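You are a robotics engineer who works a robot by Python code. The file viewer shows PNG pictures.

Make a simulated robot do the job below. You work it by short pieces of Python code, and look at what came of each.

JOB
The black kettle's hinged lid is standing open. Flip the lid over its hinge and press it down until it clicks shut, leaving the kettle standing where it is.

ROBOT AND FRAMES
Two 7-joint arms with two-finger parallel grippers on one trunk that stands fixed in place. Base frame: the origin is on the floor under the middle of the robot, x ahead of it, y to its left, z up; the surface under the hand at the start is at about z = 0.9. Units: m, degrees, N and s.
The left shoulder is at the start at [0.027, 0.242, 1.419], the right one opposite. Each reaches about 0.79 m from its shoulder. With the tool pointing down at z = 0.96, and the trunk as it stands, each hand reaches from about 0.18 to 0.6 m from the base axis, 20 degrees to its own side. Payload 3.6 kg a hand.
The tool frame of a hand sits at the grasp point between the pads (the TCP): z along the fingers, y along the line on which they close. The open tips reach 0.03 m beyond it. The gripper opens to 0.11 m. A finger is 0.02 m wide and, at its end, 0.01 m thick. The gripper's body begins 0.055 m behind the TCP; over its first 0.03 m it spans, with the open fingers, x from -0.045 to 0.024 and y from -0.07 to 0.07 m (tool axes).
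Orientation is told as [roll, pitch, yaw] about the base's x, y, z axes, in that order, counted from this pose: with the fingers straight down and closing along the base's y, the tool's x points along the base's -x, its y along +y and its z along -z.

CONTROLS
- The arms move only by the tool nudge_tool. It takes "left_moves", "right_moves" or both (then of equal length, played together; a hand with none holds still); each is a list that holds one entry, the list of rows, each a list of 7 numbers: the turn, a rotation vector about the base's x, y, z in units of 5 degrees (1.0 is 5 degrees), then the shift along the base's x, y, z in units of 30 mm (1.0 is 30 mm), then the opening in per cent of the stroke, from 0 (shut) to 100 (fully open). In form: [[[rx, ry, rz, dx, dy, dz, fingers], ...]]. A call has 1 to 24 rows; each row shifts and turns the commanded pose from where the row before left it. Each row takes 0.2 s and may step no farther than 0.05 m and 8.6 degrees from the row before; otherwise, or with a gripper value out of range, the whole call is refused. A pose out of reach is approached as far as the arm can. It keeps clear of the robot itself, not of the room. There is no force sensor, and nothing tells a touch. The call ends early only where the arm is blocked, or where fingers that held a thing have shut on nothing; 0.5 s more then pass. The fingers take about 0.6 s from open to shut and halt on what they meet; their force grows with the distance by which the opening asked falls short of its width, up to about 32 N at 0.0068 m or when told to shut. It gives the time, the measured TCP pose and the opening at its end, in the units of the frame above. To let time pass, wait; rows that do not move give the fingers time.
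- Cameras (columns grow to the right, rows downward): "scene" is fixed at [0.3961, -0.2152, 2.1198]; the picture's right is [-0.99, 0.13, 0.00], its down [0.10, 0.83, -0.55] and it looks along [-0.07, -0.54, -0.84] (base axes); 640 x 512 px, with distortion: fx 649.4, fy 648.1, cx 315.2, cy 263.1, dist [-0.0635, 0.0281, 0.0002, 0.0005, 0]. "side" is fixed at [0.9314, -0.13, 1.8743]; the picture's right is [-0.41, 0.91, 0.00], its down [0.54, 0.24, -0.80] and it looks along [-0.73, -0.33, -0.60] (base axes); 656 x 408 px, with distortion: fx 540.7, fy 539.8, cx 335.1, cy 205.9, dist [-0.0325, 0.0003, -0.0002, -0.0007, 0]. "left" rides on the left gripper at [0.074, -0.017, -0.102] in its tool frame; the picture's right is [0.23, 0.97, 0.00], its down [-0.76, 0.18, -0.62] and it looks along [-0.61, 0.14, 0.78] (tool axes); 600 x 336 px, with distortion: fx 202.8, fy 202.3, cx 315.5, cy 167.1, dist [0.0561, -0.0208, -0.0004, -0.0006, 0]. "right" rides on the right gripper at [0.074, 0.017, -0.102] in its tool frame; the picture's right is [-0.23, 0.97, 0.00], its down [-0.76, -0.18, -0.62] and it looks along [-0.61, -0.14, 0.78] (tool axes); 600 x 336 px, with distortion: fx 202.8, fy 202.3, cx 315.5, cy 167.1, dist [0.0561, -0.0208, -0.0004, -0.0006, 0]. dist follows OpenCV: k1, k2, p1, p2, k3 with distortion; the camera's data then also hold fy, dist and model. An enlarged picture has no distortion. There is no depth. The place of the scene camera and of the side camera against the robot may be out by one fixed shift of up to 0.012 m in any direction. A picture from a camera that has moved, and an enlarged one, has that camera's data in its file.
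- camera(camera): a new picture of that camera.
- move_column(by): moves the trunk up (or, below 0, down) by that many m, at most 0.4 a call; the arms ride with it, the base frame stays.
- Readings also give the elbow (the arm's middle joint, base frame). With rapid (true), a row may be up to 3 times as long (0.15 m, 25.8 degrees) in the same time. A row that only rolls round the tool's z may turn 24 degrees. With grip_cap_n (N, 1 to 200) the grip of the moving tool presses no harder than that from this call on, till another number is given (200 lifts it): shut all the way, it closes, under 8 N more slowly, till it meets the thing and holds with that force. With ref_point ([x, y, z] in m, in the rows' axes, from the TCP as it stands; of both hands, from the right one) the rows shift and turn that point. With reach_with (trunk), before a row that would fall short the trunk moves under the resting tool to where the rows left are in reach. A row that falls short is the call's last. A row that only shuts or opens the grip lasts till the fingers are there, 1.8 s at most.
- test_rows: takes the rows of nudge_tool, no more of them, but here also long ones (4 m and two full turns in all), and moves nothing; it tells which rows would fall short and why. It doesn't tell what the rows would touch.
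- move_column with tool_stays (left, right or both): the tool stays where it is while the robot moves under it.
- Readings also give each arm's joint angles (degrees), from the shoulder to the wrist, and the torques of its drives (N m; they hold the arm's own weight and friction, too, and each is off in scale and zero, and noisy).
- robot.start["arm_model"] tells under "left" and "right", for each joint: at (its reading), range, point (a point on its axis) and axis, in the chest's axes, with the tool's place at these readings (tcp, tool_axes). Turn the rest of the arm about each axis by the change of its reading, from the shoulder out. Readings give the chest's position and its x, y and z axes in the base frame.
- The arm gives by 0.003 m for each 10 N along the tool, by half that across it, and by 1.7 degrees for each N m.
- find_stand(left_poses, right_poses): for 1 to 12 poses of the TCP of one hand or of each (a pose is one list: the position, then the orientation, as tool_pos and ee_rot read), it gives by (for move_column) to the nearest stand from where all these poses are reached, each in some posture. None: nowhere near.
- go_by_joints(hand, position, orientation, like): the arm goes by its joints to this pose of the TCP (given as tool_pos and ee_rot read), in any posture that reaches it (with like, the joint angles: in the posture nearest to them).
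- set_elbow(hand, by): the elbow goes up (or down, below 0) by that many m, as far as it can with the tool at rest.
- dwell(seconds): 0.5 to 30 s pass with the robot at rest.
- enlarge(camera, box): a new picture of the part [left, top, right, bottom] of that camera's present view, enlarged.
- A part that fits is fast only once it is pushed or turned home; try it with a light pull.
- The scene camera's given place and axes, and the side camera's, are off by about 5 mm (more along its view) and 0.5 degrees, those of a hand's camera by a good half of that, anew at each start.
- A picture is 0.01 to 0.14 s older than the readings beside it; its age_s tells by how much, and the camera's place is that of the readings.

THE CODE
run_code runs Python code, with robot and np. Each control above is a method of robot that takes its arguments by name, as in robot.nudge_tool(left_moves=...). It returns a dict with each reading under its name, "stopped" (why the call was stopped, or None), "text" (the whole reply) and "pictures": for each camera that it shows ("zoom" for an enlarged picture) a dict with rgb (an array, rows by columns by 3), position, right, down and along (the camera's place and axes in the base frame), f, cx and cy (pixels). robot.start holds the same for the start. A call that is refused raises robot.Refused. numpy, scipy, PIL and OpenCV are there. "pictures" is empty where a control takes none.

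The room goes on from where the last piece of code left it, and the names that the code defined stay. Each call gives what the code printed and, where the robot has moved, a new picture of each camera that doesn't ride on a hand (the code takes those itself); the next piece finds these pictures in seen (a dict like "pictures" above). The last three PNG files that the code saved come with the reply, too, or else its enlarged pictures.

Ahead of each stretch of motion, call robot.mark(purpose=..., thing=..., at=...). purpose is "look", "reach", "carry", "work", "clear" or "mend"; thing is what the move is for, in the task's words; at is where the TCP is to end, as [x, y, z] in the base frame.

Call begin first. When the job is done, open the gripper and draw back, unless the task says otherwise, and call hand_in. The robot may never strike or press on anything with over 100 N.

Request:
begin()

```text
The code runs in /workdir/runs/start0.
time_s: 0.0
left_tool_pos: [0.4094, -0.0494, 1.4281]
left_ee_rot: [0.1, 0.0, 0.0]
left_finger_gap: 0.1101
left_joint angles: [122.3, 0.1, -95.3, 71.8, -97.8, 116.8, -147.4]
left_joint torques: [13.24, 3.65, 5.2, -3.19, 0.14, 0.0, -0.09]
left_elbow: [0.2948, 0.2123, 1.5778]
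right_tool_pos: [0.2609, -0.3587, 1.4002]
right_ee_rot: [0.0, 0.0, 0.1]
right_finger_gap: 0.1098
right_joint angles: [16.3, 141.5, -5.7, 128.7, 163.6, -85.0, 44.9]
right_joint torques: [4.32, 6.35, 4.83, -4.62, 0.04, 0.07, -0.01]
right_elbow: [-0.0106, -0.4372, 1.6603]
trunk travel left (down, up): [-0.532, 0.231]
chest position: [0.0064, 0.0005, 1.4175]
chest axes: [[0.9998, 0.0, -0.0191], [0.0, 1.0, 0.0002], [0.0191, -0.0002, 0.9998]]
at 0 s; pictures: scene, side
```

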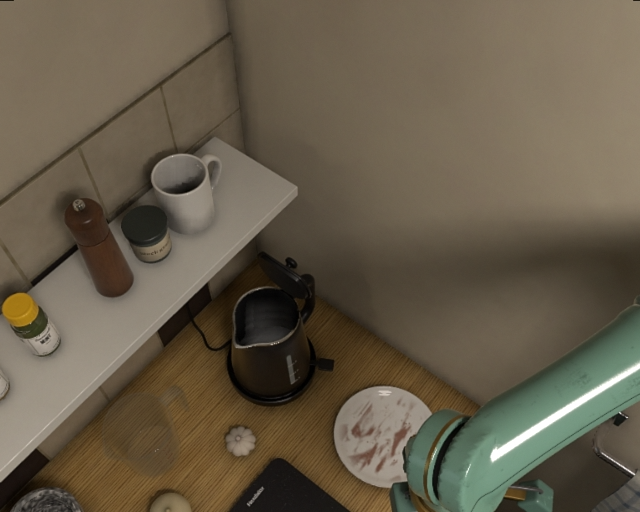

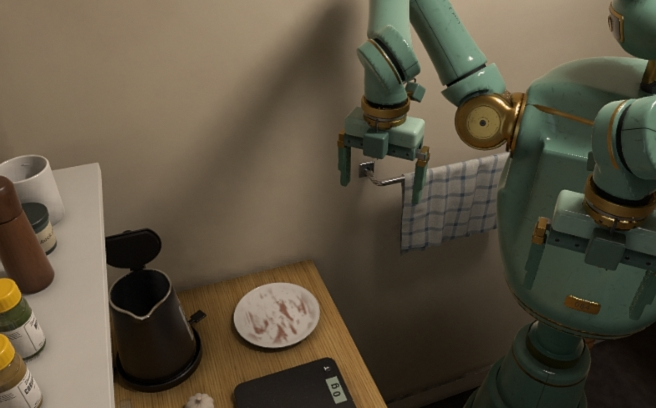

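```python
from PIL import Image
print(robot.start.keys())
for k,v in robot.start['pictures'].items():
    print(k,{a:b for a,b in v.items() if a!='rgb'})
z1=robot.enlarge(camera='scene',box=[200,230,360,410])
z2=robot.enlarge(camera='side',box=[80,210,240,400])
for i,z in enumerate([z1,z2]):
    p=z['pictures']['zoom']
    print({a:b for a,b in p.items() if a!='rgb'},p['rgb'].shape)
    Image.fromarray(p['rgb']).save(f'z{i}.png')
print(robot.start['arm_model'])
```

```text
dict_keys(['stopped', 'text', 'time_s', 'left_tool_pos', 'left_ee_rot', 'left_finger_gap', 'left_joint angles', 'left_joint torques', 'left_elbow', 'right_tool_pos', 'right_ee_rot', 'right_finger_gap', 'right_joint angles', 'right_joint torques', 'right_elbow', 'trunk travel left (down, up)', 'chest position', 'chest axes', 'pictures', 'arm_model'])
scene {'position': array([ 0.3961, -0.2152,  2.1198]), 'right': array([-0.9921,  0.1255,  0.    ]), 'down': array([ 0.105 ,  0.8303, -0.5473]), 'along': array([-0.0687, -0.543 , -0.8369]), 'f': 649.4, 'cx': 315.2, 'cy': 263.1, 'fy': 648.1, 'dist': array([-0.0635,  0.0281,  0.0002,  0.0005,  0.    ]), 'model': 'radial', 'age_s': 0.089}
right {'position': array([ 0.1856, -0.3416,  1.5027]), 'right': array([ 0.2258,  0.9742, -0.0011]), 'down': array([ 0.7618, -0.176 ,  0.6234]), 'along': array([ 0.6071, -0.1417, -0.7819]), 'f': 202.8, 'cx': 315.5, 'cy': 167.1, 'fy': 202.3, 'dist': array([ 0.0561, -0.0208, -0.0004, -0.0006,  0.    ]), 'model': 'radial', 'age_s': 0.035}
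left {'position': array([ 0.3359, -0.0683,  1.5311]), 'right': array([-2.269e-01,  9.739e-01,  5.000e-04]), 'down': array([0.7618, 0.1771, 0.6231]), 'along': array([ 0.6067,  0.1418, -0.7821]), 'f': 202.8, 'cx': 315.5, 'cy': 167.1, 'fy': 202.3, 'dist': array([ 0.0561, -0.0208, -0.0004, -0.0006,  0.    ]), 'model': 'radial', 'age_s': 0.053}
side {'position': array([ 0.9314, -0.13  ,  1.8743]), 'right': array([-0.4091,  0.9125,  0.    ]), 'down': array([ 0.5441,  0.2439, -0.8028]), 'along': array([-0.7326, -0.3284, -0.5962]), 'f': 540.7, 'cx': 335.1, 'cy': 205.9, 'fy': 539.8, 'dist': array([-0.0325,  0.0003, -0.0002, -0.0007,  0.    ]), 'model': 'radial', 'age_s': 0.112}
{'position': array([ 0.3961, -0.2152,  2.1198]), 'right': array([-0.9921,  0.1255,  0.    ]), 'down': array([ 0.105 ,  0.8303, -0.5473]), 'along': array([-0.0687, -0.543 , -0.8369]), 'f': 1834.9, 'cx': 420.1, 'cy': 93.9, 'age_s': 0.089} (512, 640, 3)
{'position': array([ 0.9314, -0.13  ,  1.8743]), 'right': array([-0.4091,  0.9125,  0.    ]), 'down': array([ 0.5441,  0.2439, -0.8028]), 'along': array([-0.7326, -0.3284, -0.5962]), 'f': 1155.8, 'cx': 705.2, 'cy': -8.9, 'age_s': 0.112} (412, 656, 3)
{'left': {'at': [122.32, 0.07, -95.25, 71.81, -97.83, 116.79, -147.38], 'range': [[-66.0, 170.0], [-23.0, 147.0], [-147.0, 147.0], [2.0, 144.0], [-164.0, 164.0], [-164.0, 164.0], [-172.0, 172.0]], 'point': [[0.0196, 0.1739, 0.0002], [0.0196, 0.242, 0.0002], [0.0987, 0.2421, 0.0503], [0.2846, 0.2133, 0.1649], [0.3363, 0.1353, 0.1891], [0.3972, -0.0499, 0.2075], [0.3983, -0.05, 0.1525]], 'axis': [[0.0, -1.0, 0.0002], [-0.5349, 0.0002, 0.8449], [-0.8449, -0.0012, -0.5349], [0.5326, 0.0914, -0.8414], [-0.3112, 0.9457, -0.0943], [0.4567, 0.7299, 0.5085], [-0.019, 0.0005, 0.9998]], 'slides': [False, False, False, False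, False, False, False], 'tcp': [0.4008, -0.05, 0.0176], 'tool_axes': [[-0.9998, -0.0007, -0.019], [-0.0007, 1.0, -0.0005], [0.019, -0.0005, -0.9998]]}, 'right': {'at': [16.28, 141.54, -5.65, 128.69, 163.62, -85.05, 44.85], 'range': [[-66.0, 170.0], [-23.0, 147.0], [-147.0, 147.0], [2.0, 144.0], [-164.0, 164.0], [-164.0, 164.0], [-172.0, 172.0]], 'point': [[0.0196, -0.1734, 0.0003], [0.0196, -0.2414, 0.0003], [-0.001, -0.2997, 0.0707], [-0.0206, -0.4377, 0.2412], [0.0747, -0.423, 0.2349], [0.2502, -0.3587, 0.1766], [0.2513, -0.3587, 0.1216]], 'axis': [[0.0, -1.0, 0.0002], [-0.9598, 0.0, -0.2806], [-0.2197, -0.6219, 0.7517], [-0.0791, 0.7793, 0.6216], [0.8963, 0.3285, -0.2978], [0.6206, -0.6134, -0.4885], [0.0191, 0.0001, -0.9998]], 'slides': [False, False, False, False, False, False, False], 'tcp': [0.2539, -0.3586, -0.0134], 'tool_axes': [[-0.9998, -0.0007, -0.0191], [-0.0007, 1.0, 0.0001], [0.0191, 0.0001, -0.9998]]}}
at 0 s; pictures: z0.png, z1.png
```

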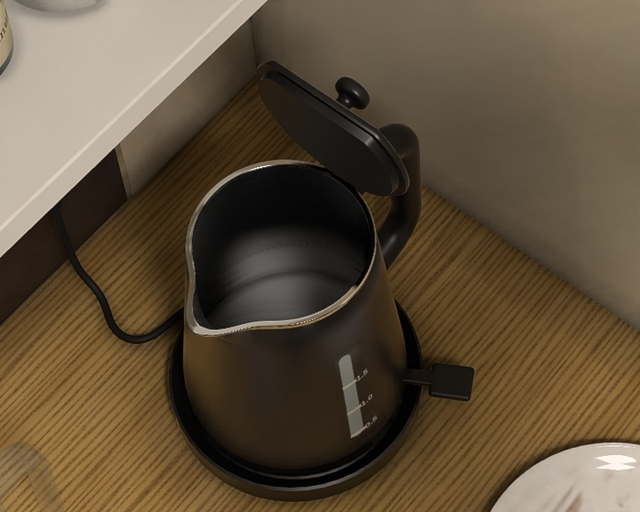

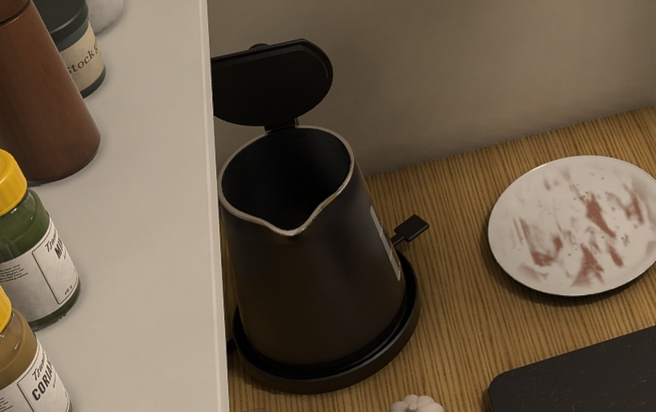

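```python
def zoom(cam,box,name,gamma=0.6,scale=2):
    z=robot.enlarge(camera=cam,box=box)['pictures']['zoom']
    im=(255*(z['rgb']/255.)**gamma).astype(np.uint8)
    I=Image.fromarray(im); I=I.resize((I.width*scale,I.height*scale),Image.LANCZOS); I.save(name)
    print(name,{a:b for a,b in z.items() if a!='rgb'},z['rgb'].shape)
    return z
za=zoom('scene',[215,245,350,353],'za.png')
zb=zoom('side',[70,220,235,324],'zb.png')
Image.fromarray(np.vstack([robot.start['pictures']['left']['rgb'],robot.start['pictures']['right']['rgb']])).resize((1200,1344)).save('h.png')
```

```text
za.png {'position': array([ 0.3961, -0.2152,  2.1198]), 'right': array([-0.9921,  0.1255,  0.    ]), 'down': array([ 0.105 ,  0.8303, -0.5473]), 'along': array([-0.0687, -0.543 , -0.8369]), 'f': 3063.4, 'cx': 474.6, 'cy': 85.7, 'age_s': 0.089} (512, 640, 3)
zb.png {'position': array([ 0.9314, -0.13  ,  1.8743]), 'right': array([-0.4091,  0.9125,  0.    ]), 'down': array([ 0.5441,  0.2439, -0.8028]), 'along': array([-0.7326, -0.3284, -0.5962]), 'f': 2114.6, 'cx': 1046.8, 'cy': -55.5, 'age_s': 0.112} (412, 656, 3)
at 0 s; pictures: za.png, zb.png, h.png
```

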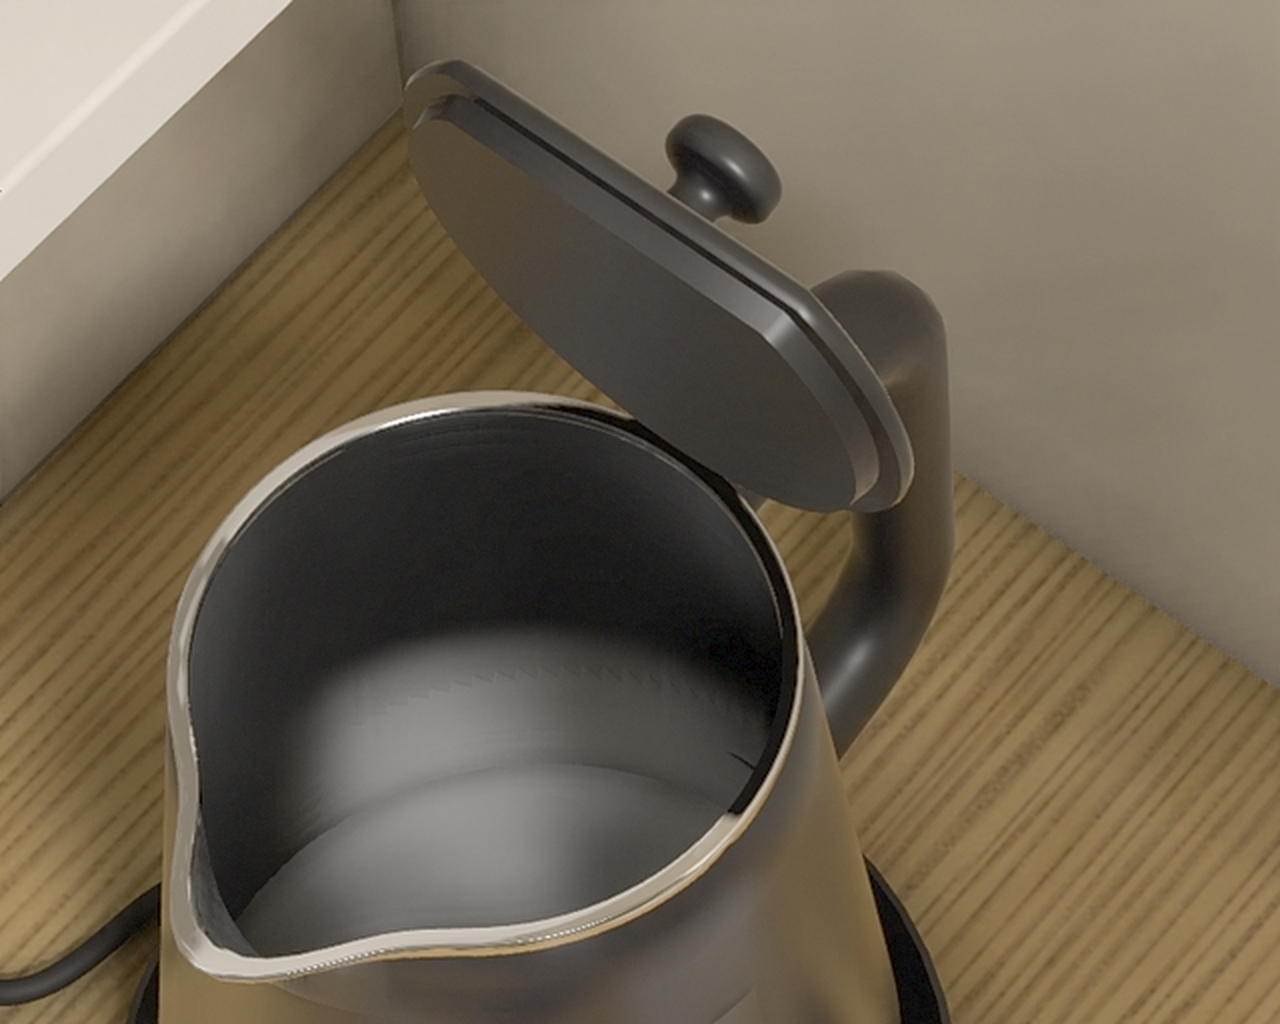

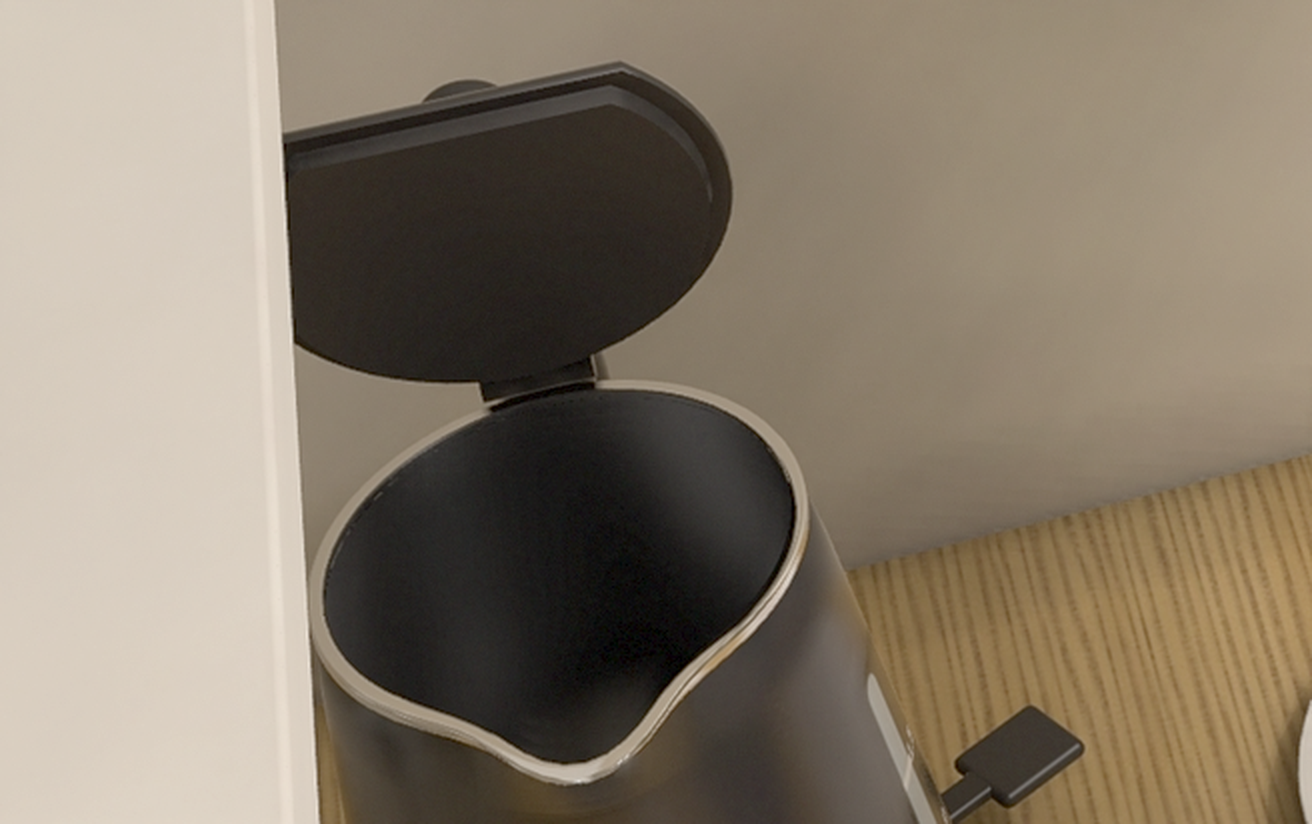

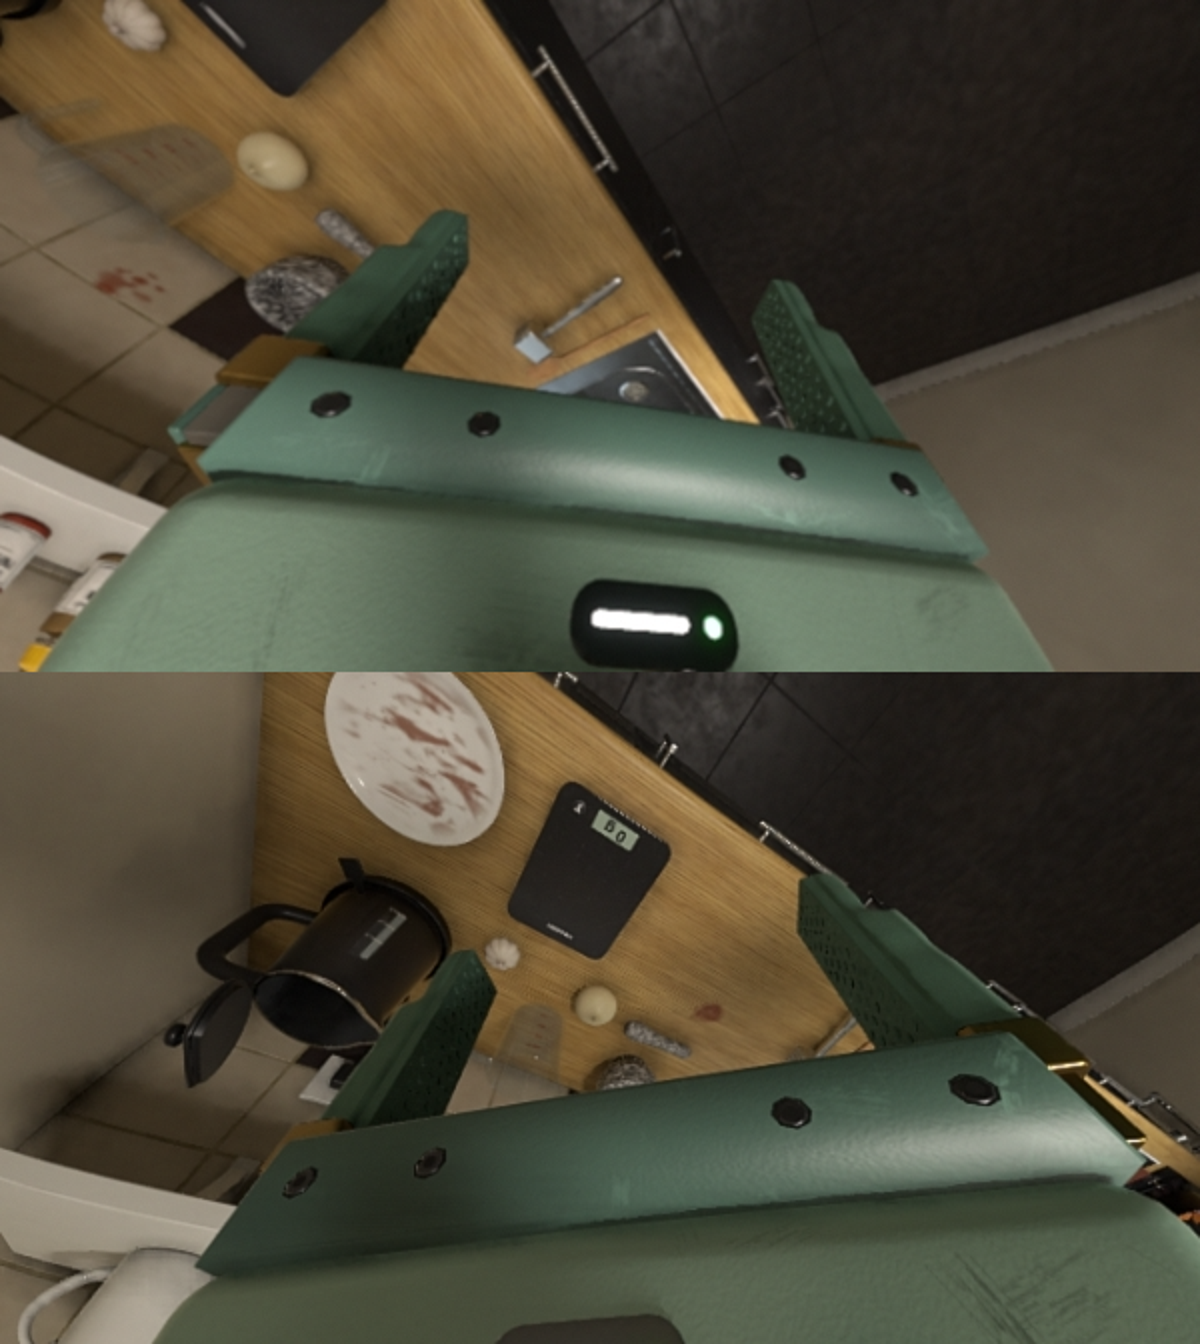

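```python
zc=zoom('right',[60,100,250,215],'zc.png')
zd=zoom('right',[70,130,190,215],'zd.png')
```

```text
zc.png {'position': array([ 0.1856, -0.3416,  1.5027]), 'right': array([ 0.2258,  0.9742, -0.0011]), 'down': array([ 0.7618, -0.176 ,  0.6234]), 'along': array([ 0.6071, -0.1417, -0.7819]), 'f': 590.0, 'cx': 751.7, 'cy': 193.2, 'age_s': 0.035} (332, 600, 3)
zd.png {'position': array([ 0.1856, -0.3416,  1.5027]), 'right': array([ 0.2258,  0.9742, -0.0011]), 'down': array([ 0.7618, -0.176 ,  0.6234]), 'along': array([ 0.6071, -0.1417, -0.7819]), 'f': 805.6, 'cx': 1012.9, 'cy': 144.8, 'age_s': 0.035} (332, 600, 3)
at 0 s; pictures: zc.png, zd.png
```

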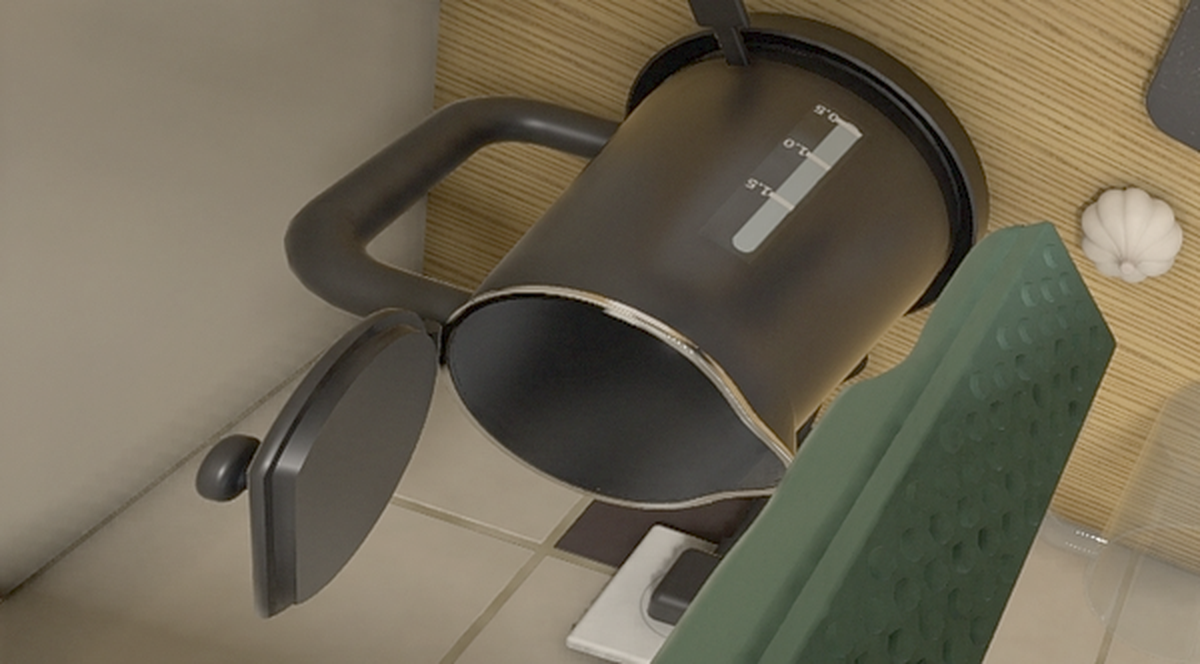

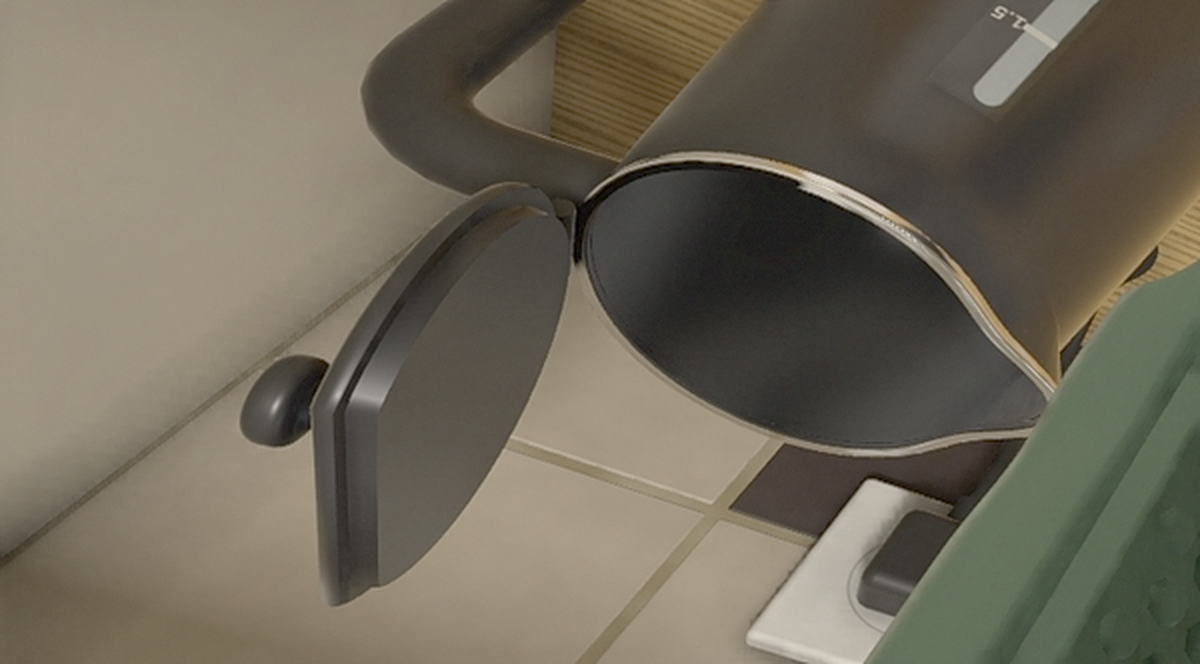

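```python
import cv2
np.set_printoptions(precision=4,suppress=True)
def ray(c,u,v,s=1):
    u=(u+.5)/s-.5; v=(v+.5)/s-.5
    if 'dist' in c:
        K=np.array([[c['f'],0,c['cx']],[0,c['fy'],c['cy']],[0,0,1]])
        x,y=cv2.undistortPoints(np.array([[[u,v]]],float),K,np.array(c['dist'])).ravel()
    else: x,y=(u-c['cx'])/c['f'],(v-c['cy'])/c['f']
    d=c['along']+x*c['right']+y*c['down']
    return np.array(c['position']),d/np.linalg.norm(d)
def tri(*rs):
    A=np.zeros((3,3));b=np.zeros(3)
    for o,d in rs:
        M=np.eye(3)-np.outer(d,d);A+=M;b+=M@o
    p=np.linalg.solve(A,b)
    return p,[round(float(np.linalg.norm(np.cross(p-o,d))),4) for o,d in rs]
def atz(r,z):
    o,d=r; return o+d*(z-o[2])/d[2]
def proj(c,P,s=1):
    P=np.atleast_2d(P)-c['position']
    x=P@c['right']/(P@c['along']);y=P@c['down']/(P@c['along'])
    if 'dist' in c:
        k1,k2,p1,p2,k3=c['dist'];r2=x*x+y*y;f=1+k1*r2+k2*r2*r2
        x,y=x*f+2*p1*x*y+p2*(r2+2*x*x),y*f+p1*(r2+2*y*y)+2*p2*x*y
    return (np.c_[c['f']*x+c['cx'],c.get('fy',c['f'])*y+c['cy']]+.5)*s-.5
S=robot.start['pictures']
print('plug near',tri(ray(za,768,342,2),ray(zb,612,104,2),ray(zd,380,405,2)))
print('plug near ab',tri(ray(za,768,342,2),ray(zb,612,104,2)))
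print('plug far',tri(ray(za,440,117,2),ray(zd,379,586,2)))
print('lid near top',tri(ray(za,808,290,2),ray(zb,620,62,2),ray(zd,315,405,2)))
print('lid far top',tri(ray(za,462,60,2),ray(zd,320,590,2)))
print('knob',tri(ray(za,725,167,2),ray(zd,283,401,2)))
print('spout',tri(ray(za,205,962,2),ray(zb,575,775,2)))
print('hinge near',tri(ray(zb,595,378,2),ray(zd,577,205,2)))
print('hinge far',tri(ray(zb,484,402,2),ray(zd,577,262,2)))
print('shelf corner',tri(ray(S['scene'],297,187),ray(S['side'],98,163)))
Z1=z1['pictures']['zoom'];Z2=z2['pictures']['zoom']
print('switch',tri(ray(Z1,452,381),ray(Z2,411,227)))
print('garlic',tri(ray(S['scene'],240,438),ray(Z2,416,404),ray(zc,1128,268,2)))
print('plate',tri(ray(S['scene'],385,436),ray(S['side'],277,315)))
for p in [(957,473),(1279,685),(400,115),(0,505)]:
    print('wall base za',atz(ray(za,*p,2),.9))
for p in [(850,571),(1310,453)]:
    print('wall base zb',atz(ray(zb,*p,2),.9))
for p in [(440,0),(423,270)]:
    print('wall base zc',atz(ray(zc,*p,2),.9))
print('counter corner',atz(ray(S['side'],313,261),.9),atz(ray(S['side'],386,407),.9))
```

```text
plug near (array([ 0.3546, -0.7776,  1.2197]), [0.0084, 0.0046, 0.0057])
plug near ab (array([ 0.3598, -0.7705,  1.2258]), [0.0054, 0.0054])
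plug far (array([ 0.4051, -0.8244,  1.2235]), [0.0065, 0.0065])
lid near top (array([ 0.3468, -0.7813,  1.2267]), [0.0071, 0.0033, 0.0055])
lid far top (array([ 0.4   , -0.8333,  1.2275]), [0.0066, 0.0066])
knob (array([ 0.3555, -0.8177,  1.2077]), [0.0065, 0.0065])
spout (array([ 0.4699, -0.7146,  1.1273]), [0.0058, 0.0058])
hinge near (array([ 0.3564, -0.8139,  1.1203]), [0.001, 0.001])
hinge far (array([ 0.375 , -0.8337,  1.1189]), [0.0001, 0.0001])
shelf corner (array([ 0.3447, -0.8632,  1.3492]), [0.0047, 0.0047])
switch (array([ 0.3106, -0.7362,  0.9631]), [0.0056, 0.0056])
garlic (array([ 0.4816, -0.6135,  0.9617]), [0.008, 0.0016, 0.0065])
plate (array([ 0.2206, -0.5877,  0.9426]), [0.0052, 0.0052])
wall base za [ 0.3047 -0.9242  0.9   ]
wall base za [ 0.2396 -0.8601  0.9   ]
wall base za [ 0.4245 -1.0393  0.9   ]
wall base za [ 0.5239 -0.9433  0.9   ]
wall base zb [ 0.227  -0.8787  0.9   ]
wall base zb [ 0.1219 -0.7744  0.9   ]
wall base zc [ 0.2796 -0.9303  0.9   ]
wall base zc [ 0.4179 -1.0687  0.9   ]
counter corner [-0.0172 -0.6196  0.9   ] [ 0.3148 -0.2936  0.9   ]
at 0 s; pictures: none, as the robot has not moved
```

```python
ze=zoom('side',[300,80,470,200],'ze.png')
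zf=zoom('scene',[225,335,365,475],'zf.png')
zg=zoom('side',[170,295,350,408],'zg.png')
```

```text
ze.png {'position': array([ 0.9314, -0.13  ,  1.8743]), 'right': array([-0.4091,  0.9125,  0.    ]), 'down': array([ 0.5441,  0.2439, -0.8028]), 'along': array([-0.7326, -0.3284, -0.5962]), 'f': 1844.4, 'cx': 156.7, 'cy': 431.8, 'age_s': 0.112} (412, 656, 3)
zf.png {'position': array([ 0.3961, -0.2152,  2.1198]), 'right': array([-0.9921,  0.1255,  0.    ]), 'down': array([ 0.105 ,  0.8303, -0.5473]), 'along': array([-0.0687, -0.543 , -0.8369]), 'f': 2343.4, 'cx': 393.6, 'cy': -260.2, 'age_s': 0.089} (512, 640, 3)
zg.png {'position': array([ 0.9314, -0.13  ,  1.8743]), 'right': array([-0.4091,  0.9125,  0.    ]), 'down': array([ 0.5441,  0.2439, -0.8028]), 'along': array([-0.7326, -0.3284, -0.5962]), 'f': 1941.6, 'cx': 599.5, 'cy': -320.9, 'age_s': 0.112} (412, 656, 3)
at 0 s; pictures: ze.png, zf.png, zg.png
```

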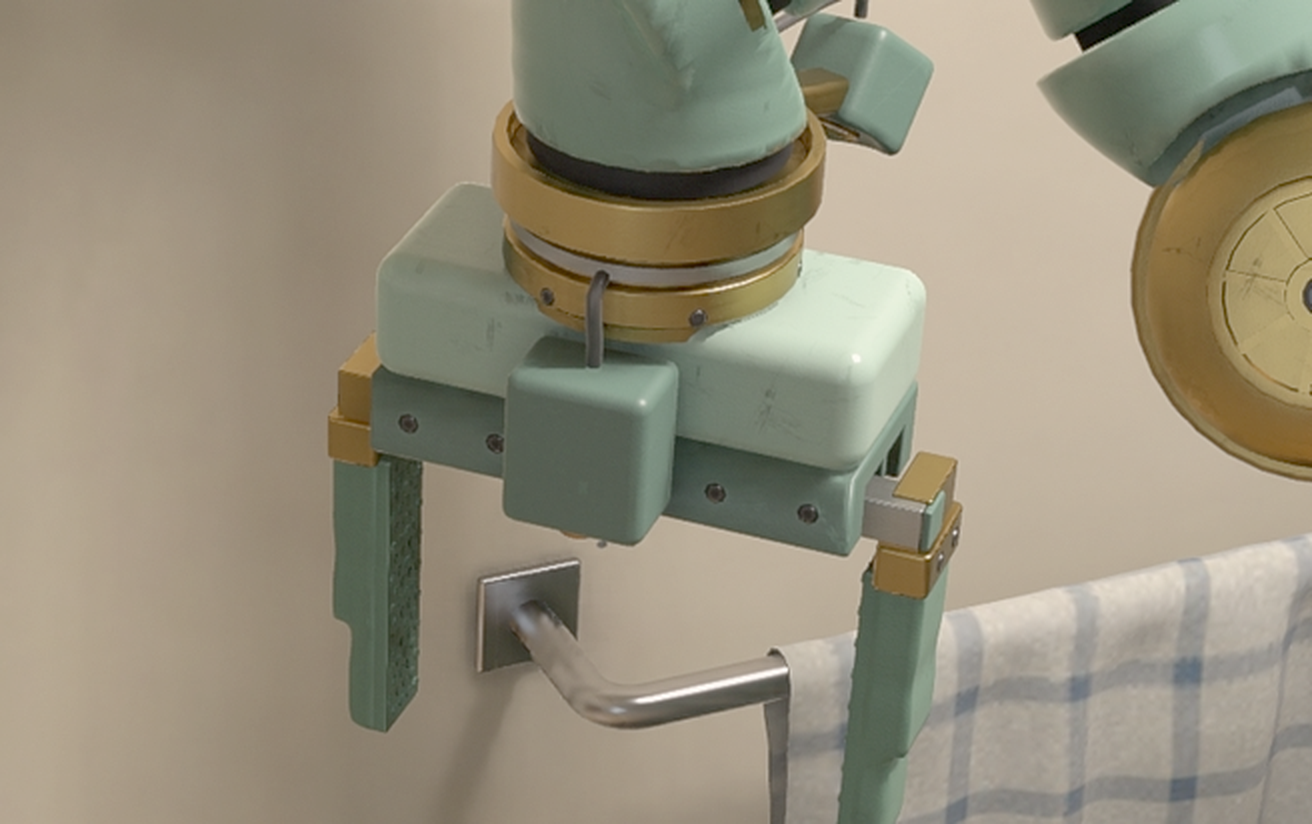

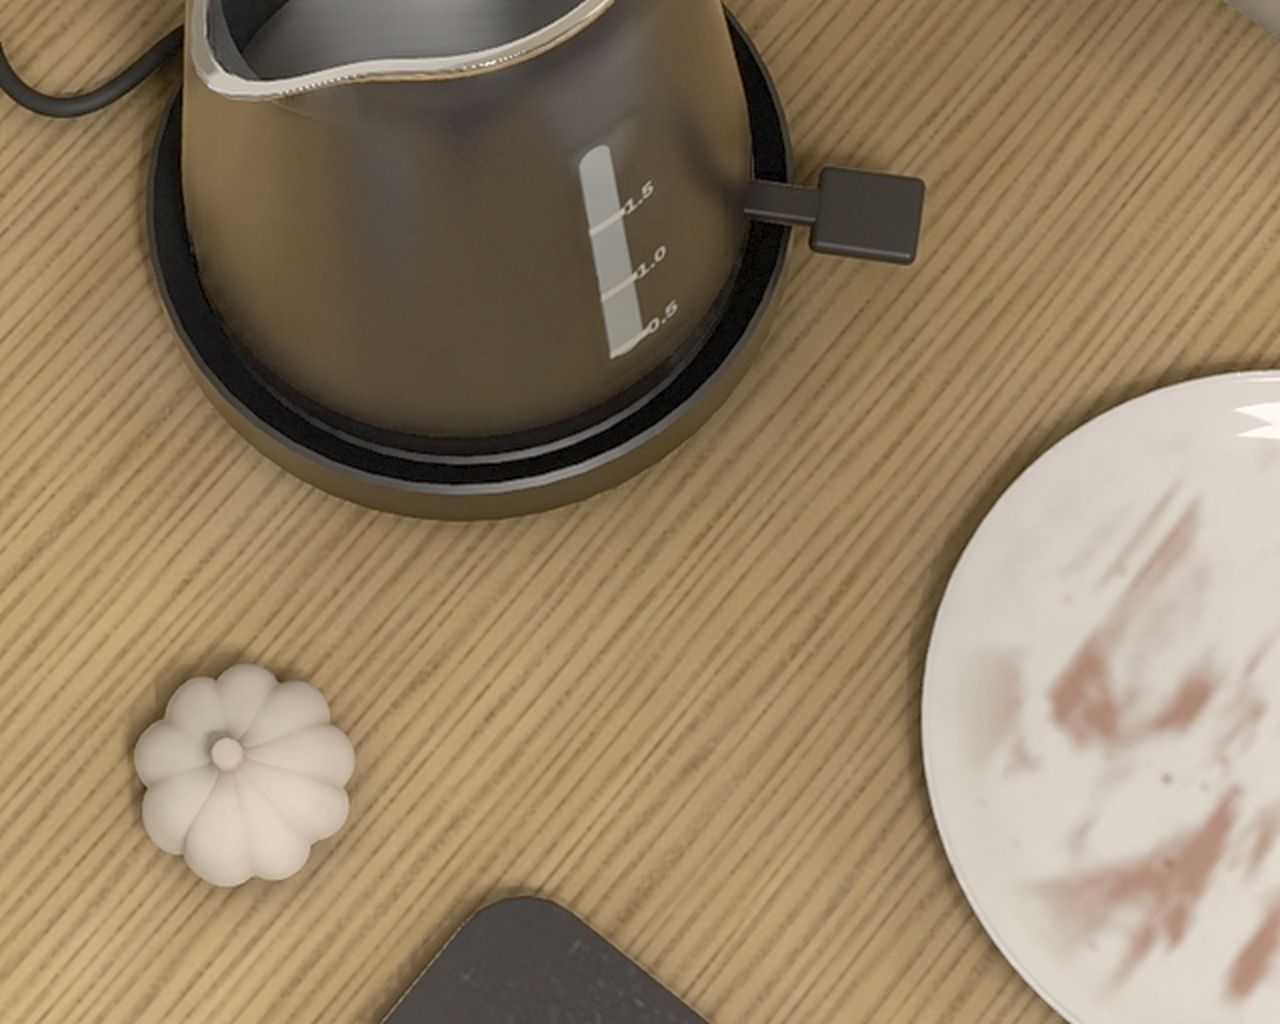

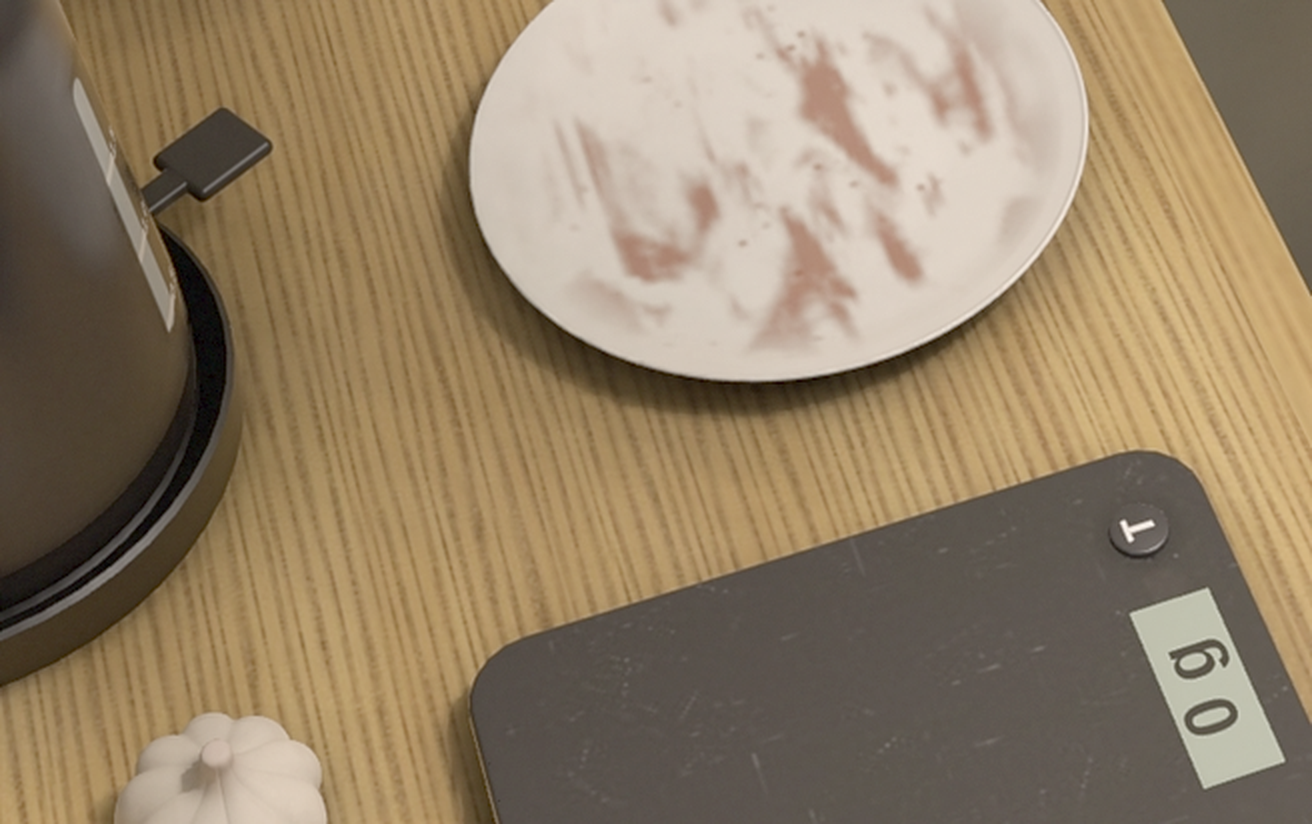

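```python
zh=zoom('right',[150,40,350,160],'zh.png')
zi=zoom('right',[0,200,160,320],'zi.png')
zj=zoom('scene',[200,125,320,235],'zj.png')
```

```text
zh.png {'position': array([ 0.1856, -0.3416,  1.5027]), 'right': array([ 0.2258,  0.9742, -0.0011]), 'down': array([ 0.7618, -0.176 ,  0.6234]), 'along': array([ 0.6071, -0.1417, -0.7819]), 'f': 570.2, 'cx': 477.7, 'cy': 351.0, 'age_s': 0.035} (332, 600, 3)
zi.png {'position': array([ 0.1856, -0.3416,  1.5027]), 'right': array([ 0.2258,  0.9742, -0.0011]), 'down': array([ 0.7618, -0.176 ,  0.6234]), 'along': array([ 0.6071, -0.1417, -0.7819]), 'f': 532.1, 'cx': 888.2, 'cy': -83.7, 'age_s': 0.035} (332, 600, 3)
zj.png {'position': array([ 0.3961, -0.2152,  2.1198]), 'right': array([-0.9921,  0.1255,  0.    ]), 'down': array([ 0.105 ,  0.8303, -0.5473]), 'along': array([-0.0687, -0.543 , -0.8369]), 'f': 2995.9, 'cx': 575.9, 'cy': 641.7, 'age_s': 0.089} (512, 640, 3)
at 0 s; pictures: zh.png, zi.png, zj.png
```

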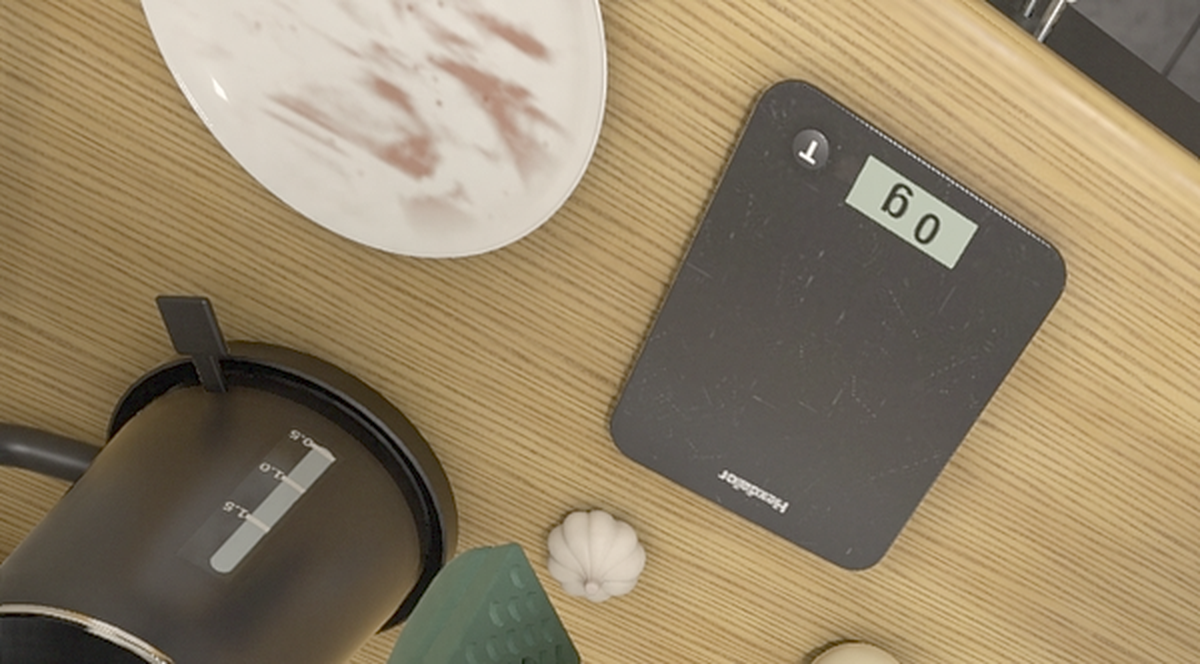

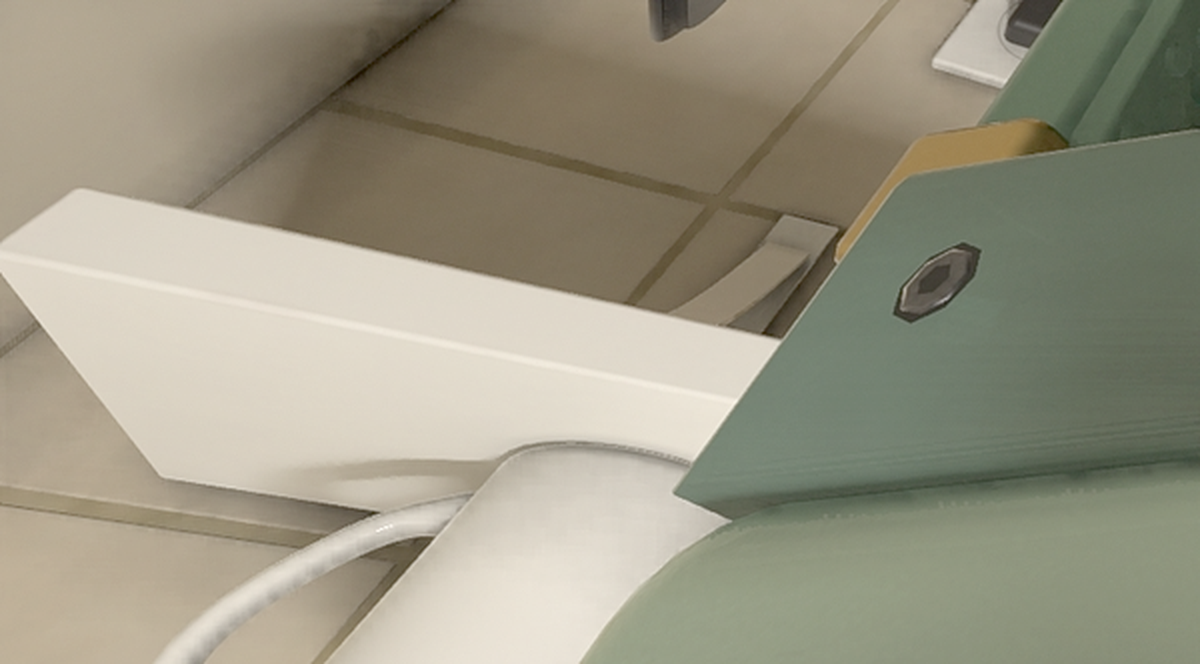

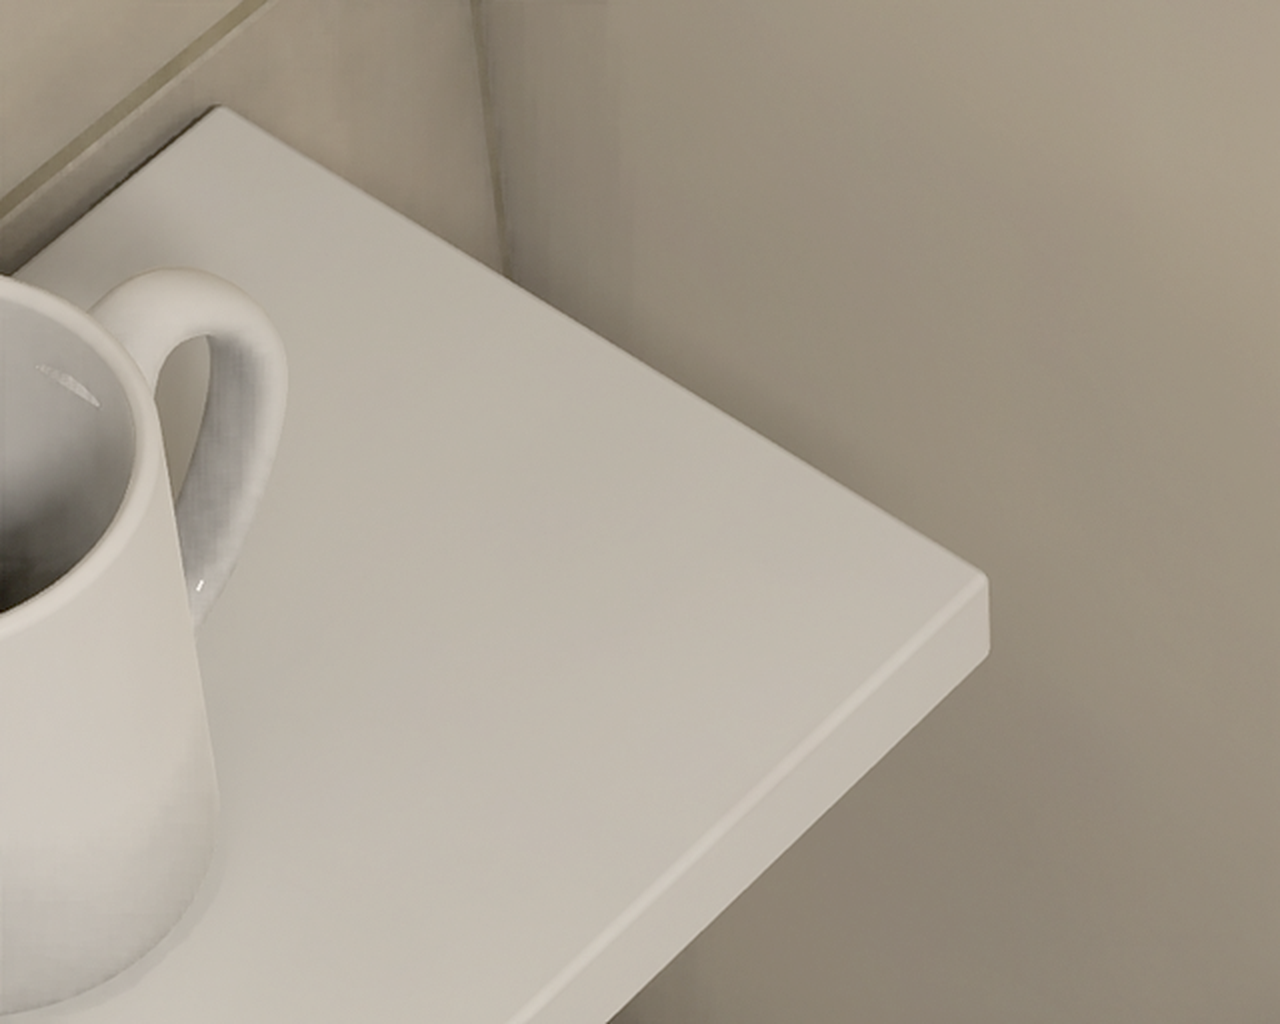

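```python
zk=zoom('side',[320,130,450,212],'zk.png')
zl=zoom('side',[500,220,656,330],'zl.png')
zm=zoom('left',[20,0,200,100],'zm.png')
for nm,c,tp in [('R',zk,robot.start['right_tool_pos']),('L',zl,robot.start['left_tool_pos'])]:
    for sy in (-1,1):
        for sx in (-1,1):
            print(nm,sx,sy,proj(c,np.array(tp)+[sx*.01,sy*.055,-.03],2))
for sx in (-1,1): print(proj(zc,np.array(robot.start['right_tool_pos'])+[sx*.01,-.055,-.03],2))
```

```text
zk.png {'position': array([ 0.9314, -0.13  ,  1.8743]), 'right': array([-0.4091,  0.9125,  0.    ]), 'down': array([ 0.5441,  0.2439, -0.8028]), 'along': array([-0.7326, -0.3284, -0.5962]), 'f': 2704.7, 'cx': 77.5, 'cy': 380.9, 'age_s': 0.112} (412, 656, 3)
zl.png {'position': array([ 0.9314, -0.13  ,  1.8743]), 'right': array([-0.4091,  0.9125,  0.    ]), 'down': array([ 0.5441,  0.2439, -0.8028]), 'along': array([-0.7326, -0.3284, -0.5962]), 'f': 1986.6, 'cx': -574.6, 'cy': -52.1, 'age_s': 0.112} (412, 656, 3)
zm.png {'position': array([ 0.3359, -0.0683,  1.5311]), 'right': array([-0.2269,  0.9739,  0.0005]), 'down': array([0.7618, 0.1771, 0.6231]), 'along': array([ 0.6067,  0.1418, -0.7821]), 'f': 650.7, 'cx': 954.5, 'cy': 539.5, 'age_s': 0.053} (332, 600, 3)
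R -1 -1 [[273.8211 551.5431]]
R 1 -1 [[225.3635 615.0999]]
R -1 1 [[913.0324 712.1691]]
R 1 1 [[873.6247 781.2513]]
L -1 -1 [[290.685  488.0336]]
L 1 -1 [[273.1336 567.8167]]
L -1 1 [[1007.2485  691.4483]]
L 1 1 [[1005.7516  780.7721]]
[[1078.3078  231.8445]]
[[1141.6905  351.7762]]
at 0 s; pictures: zk.png, zl.png, zm.png
```

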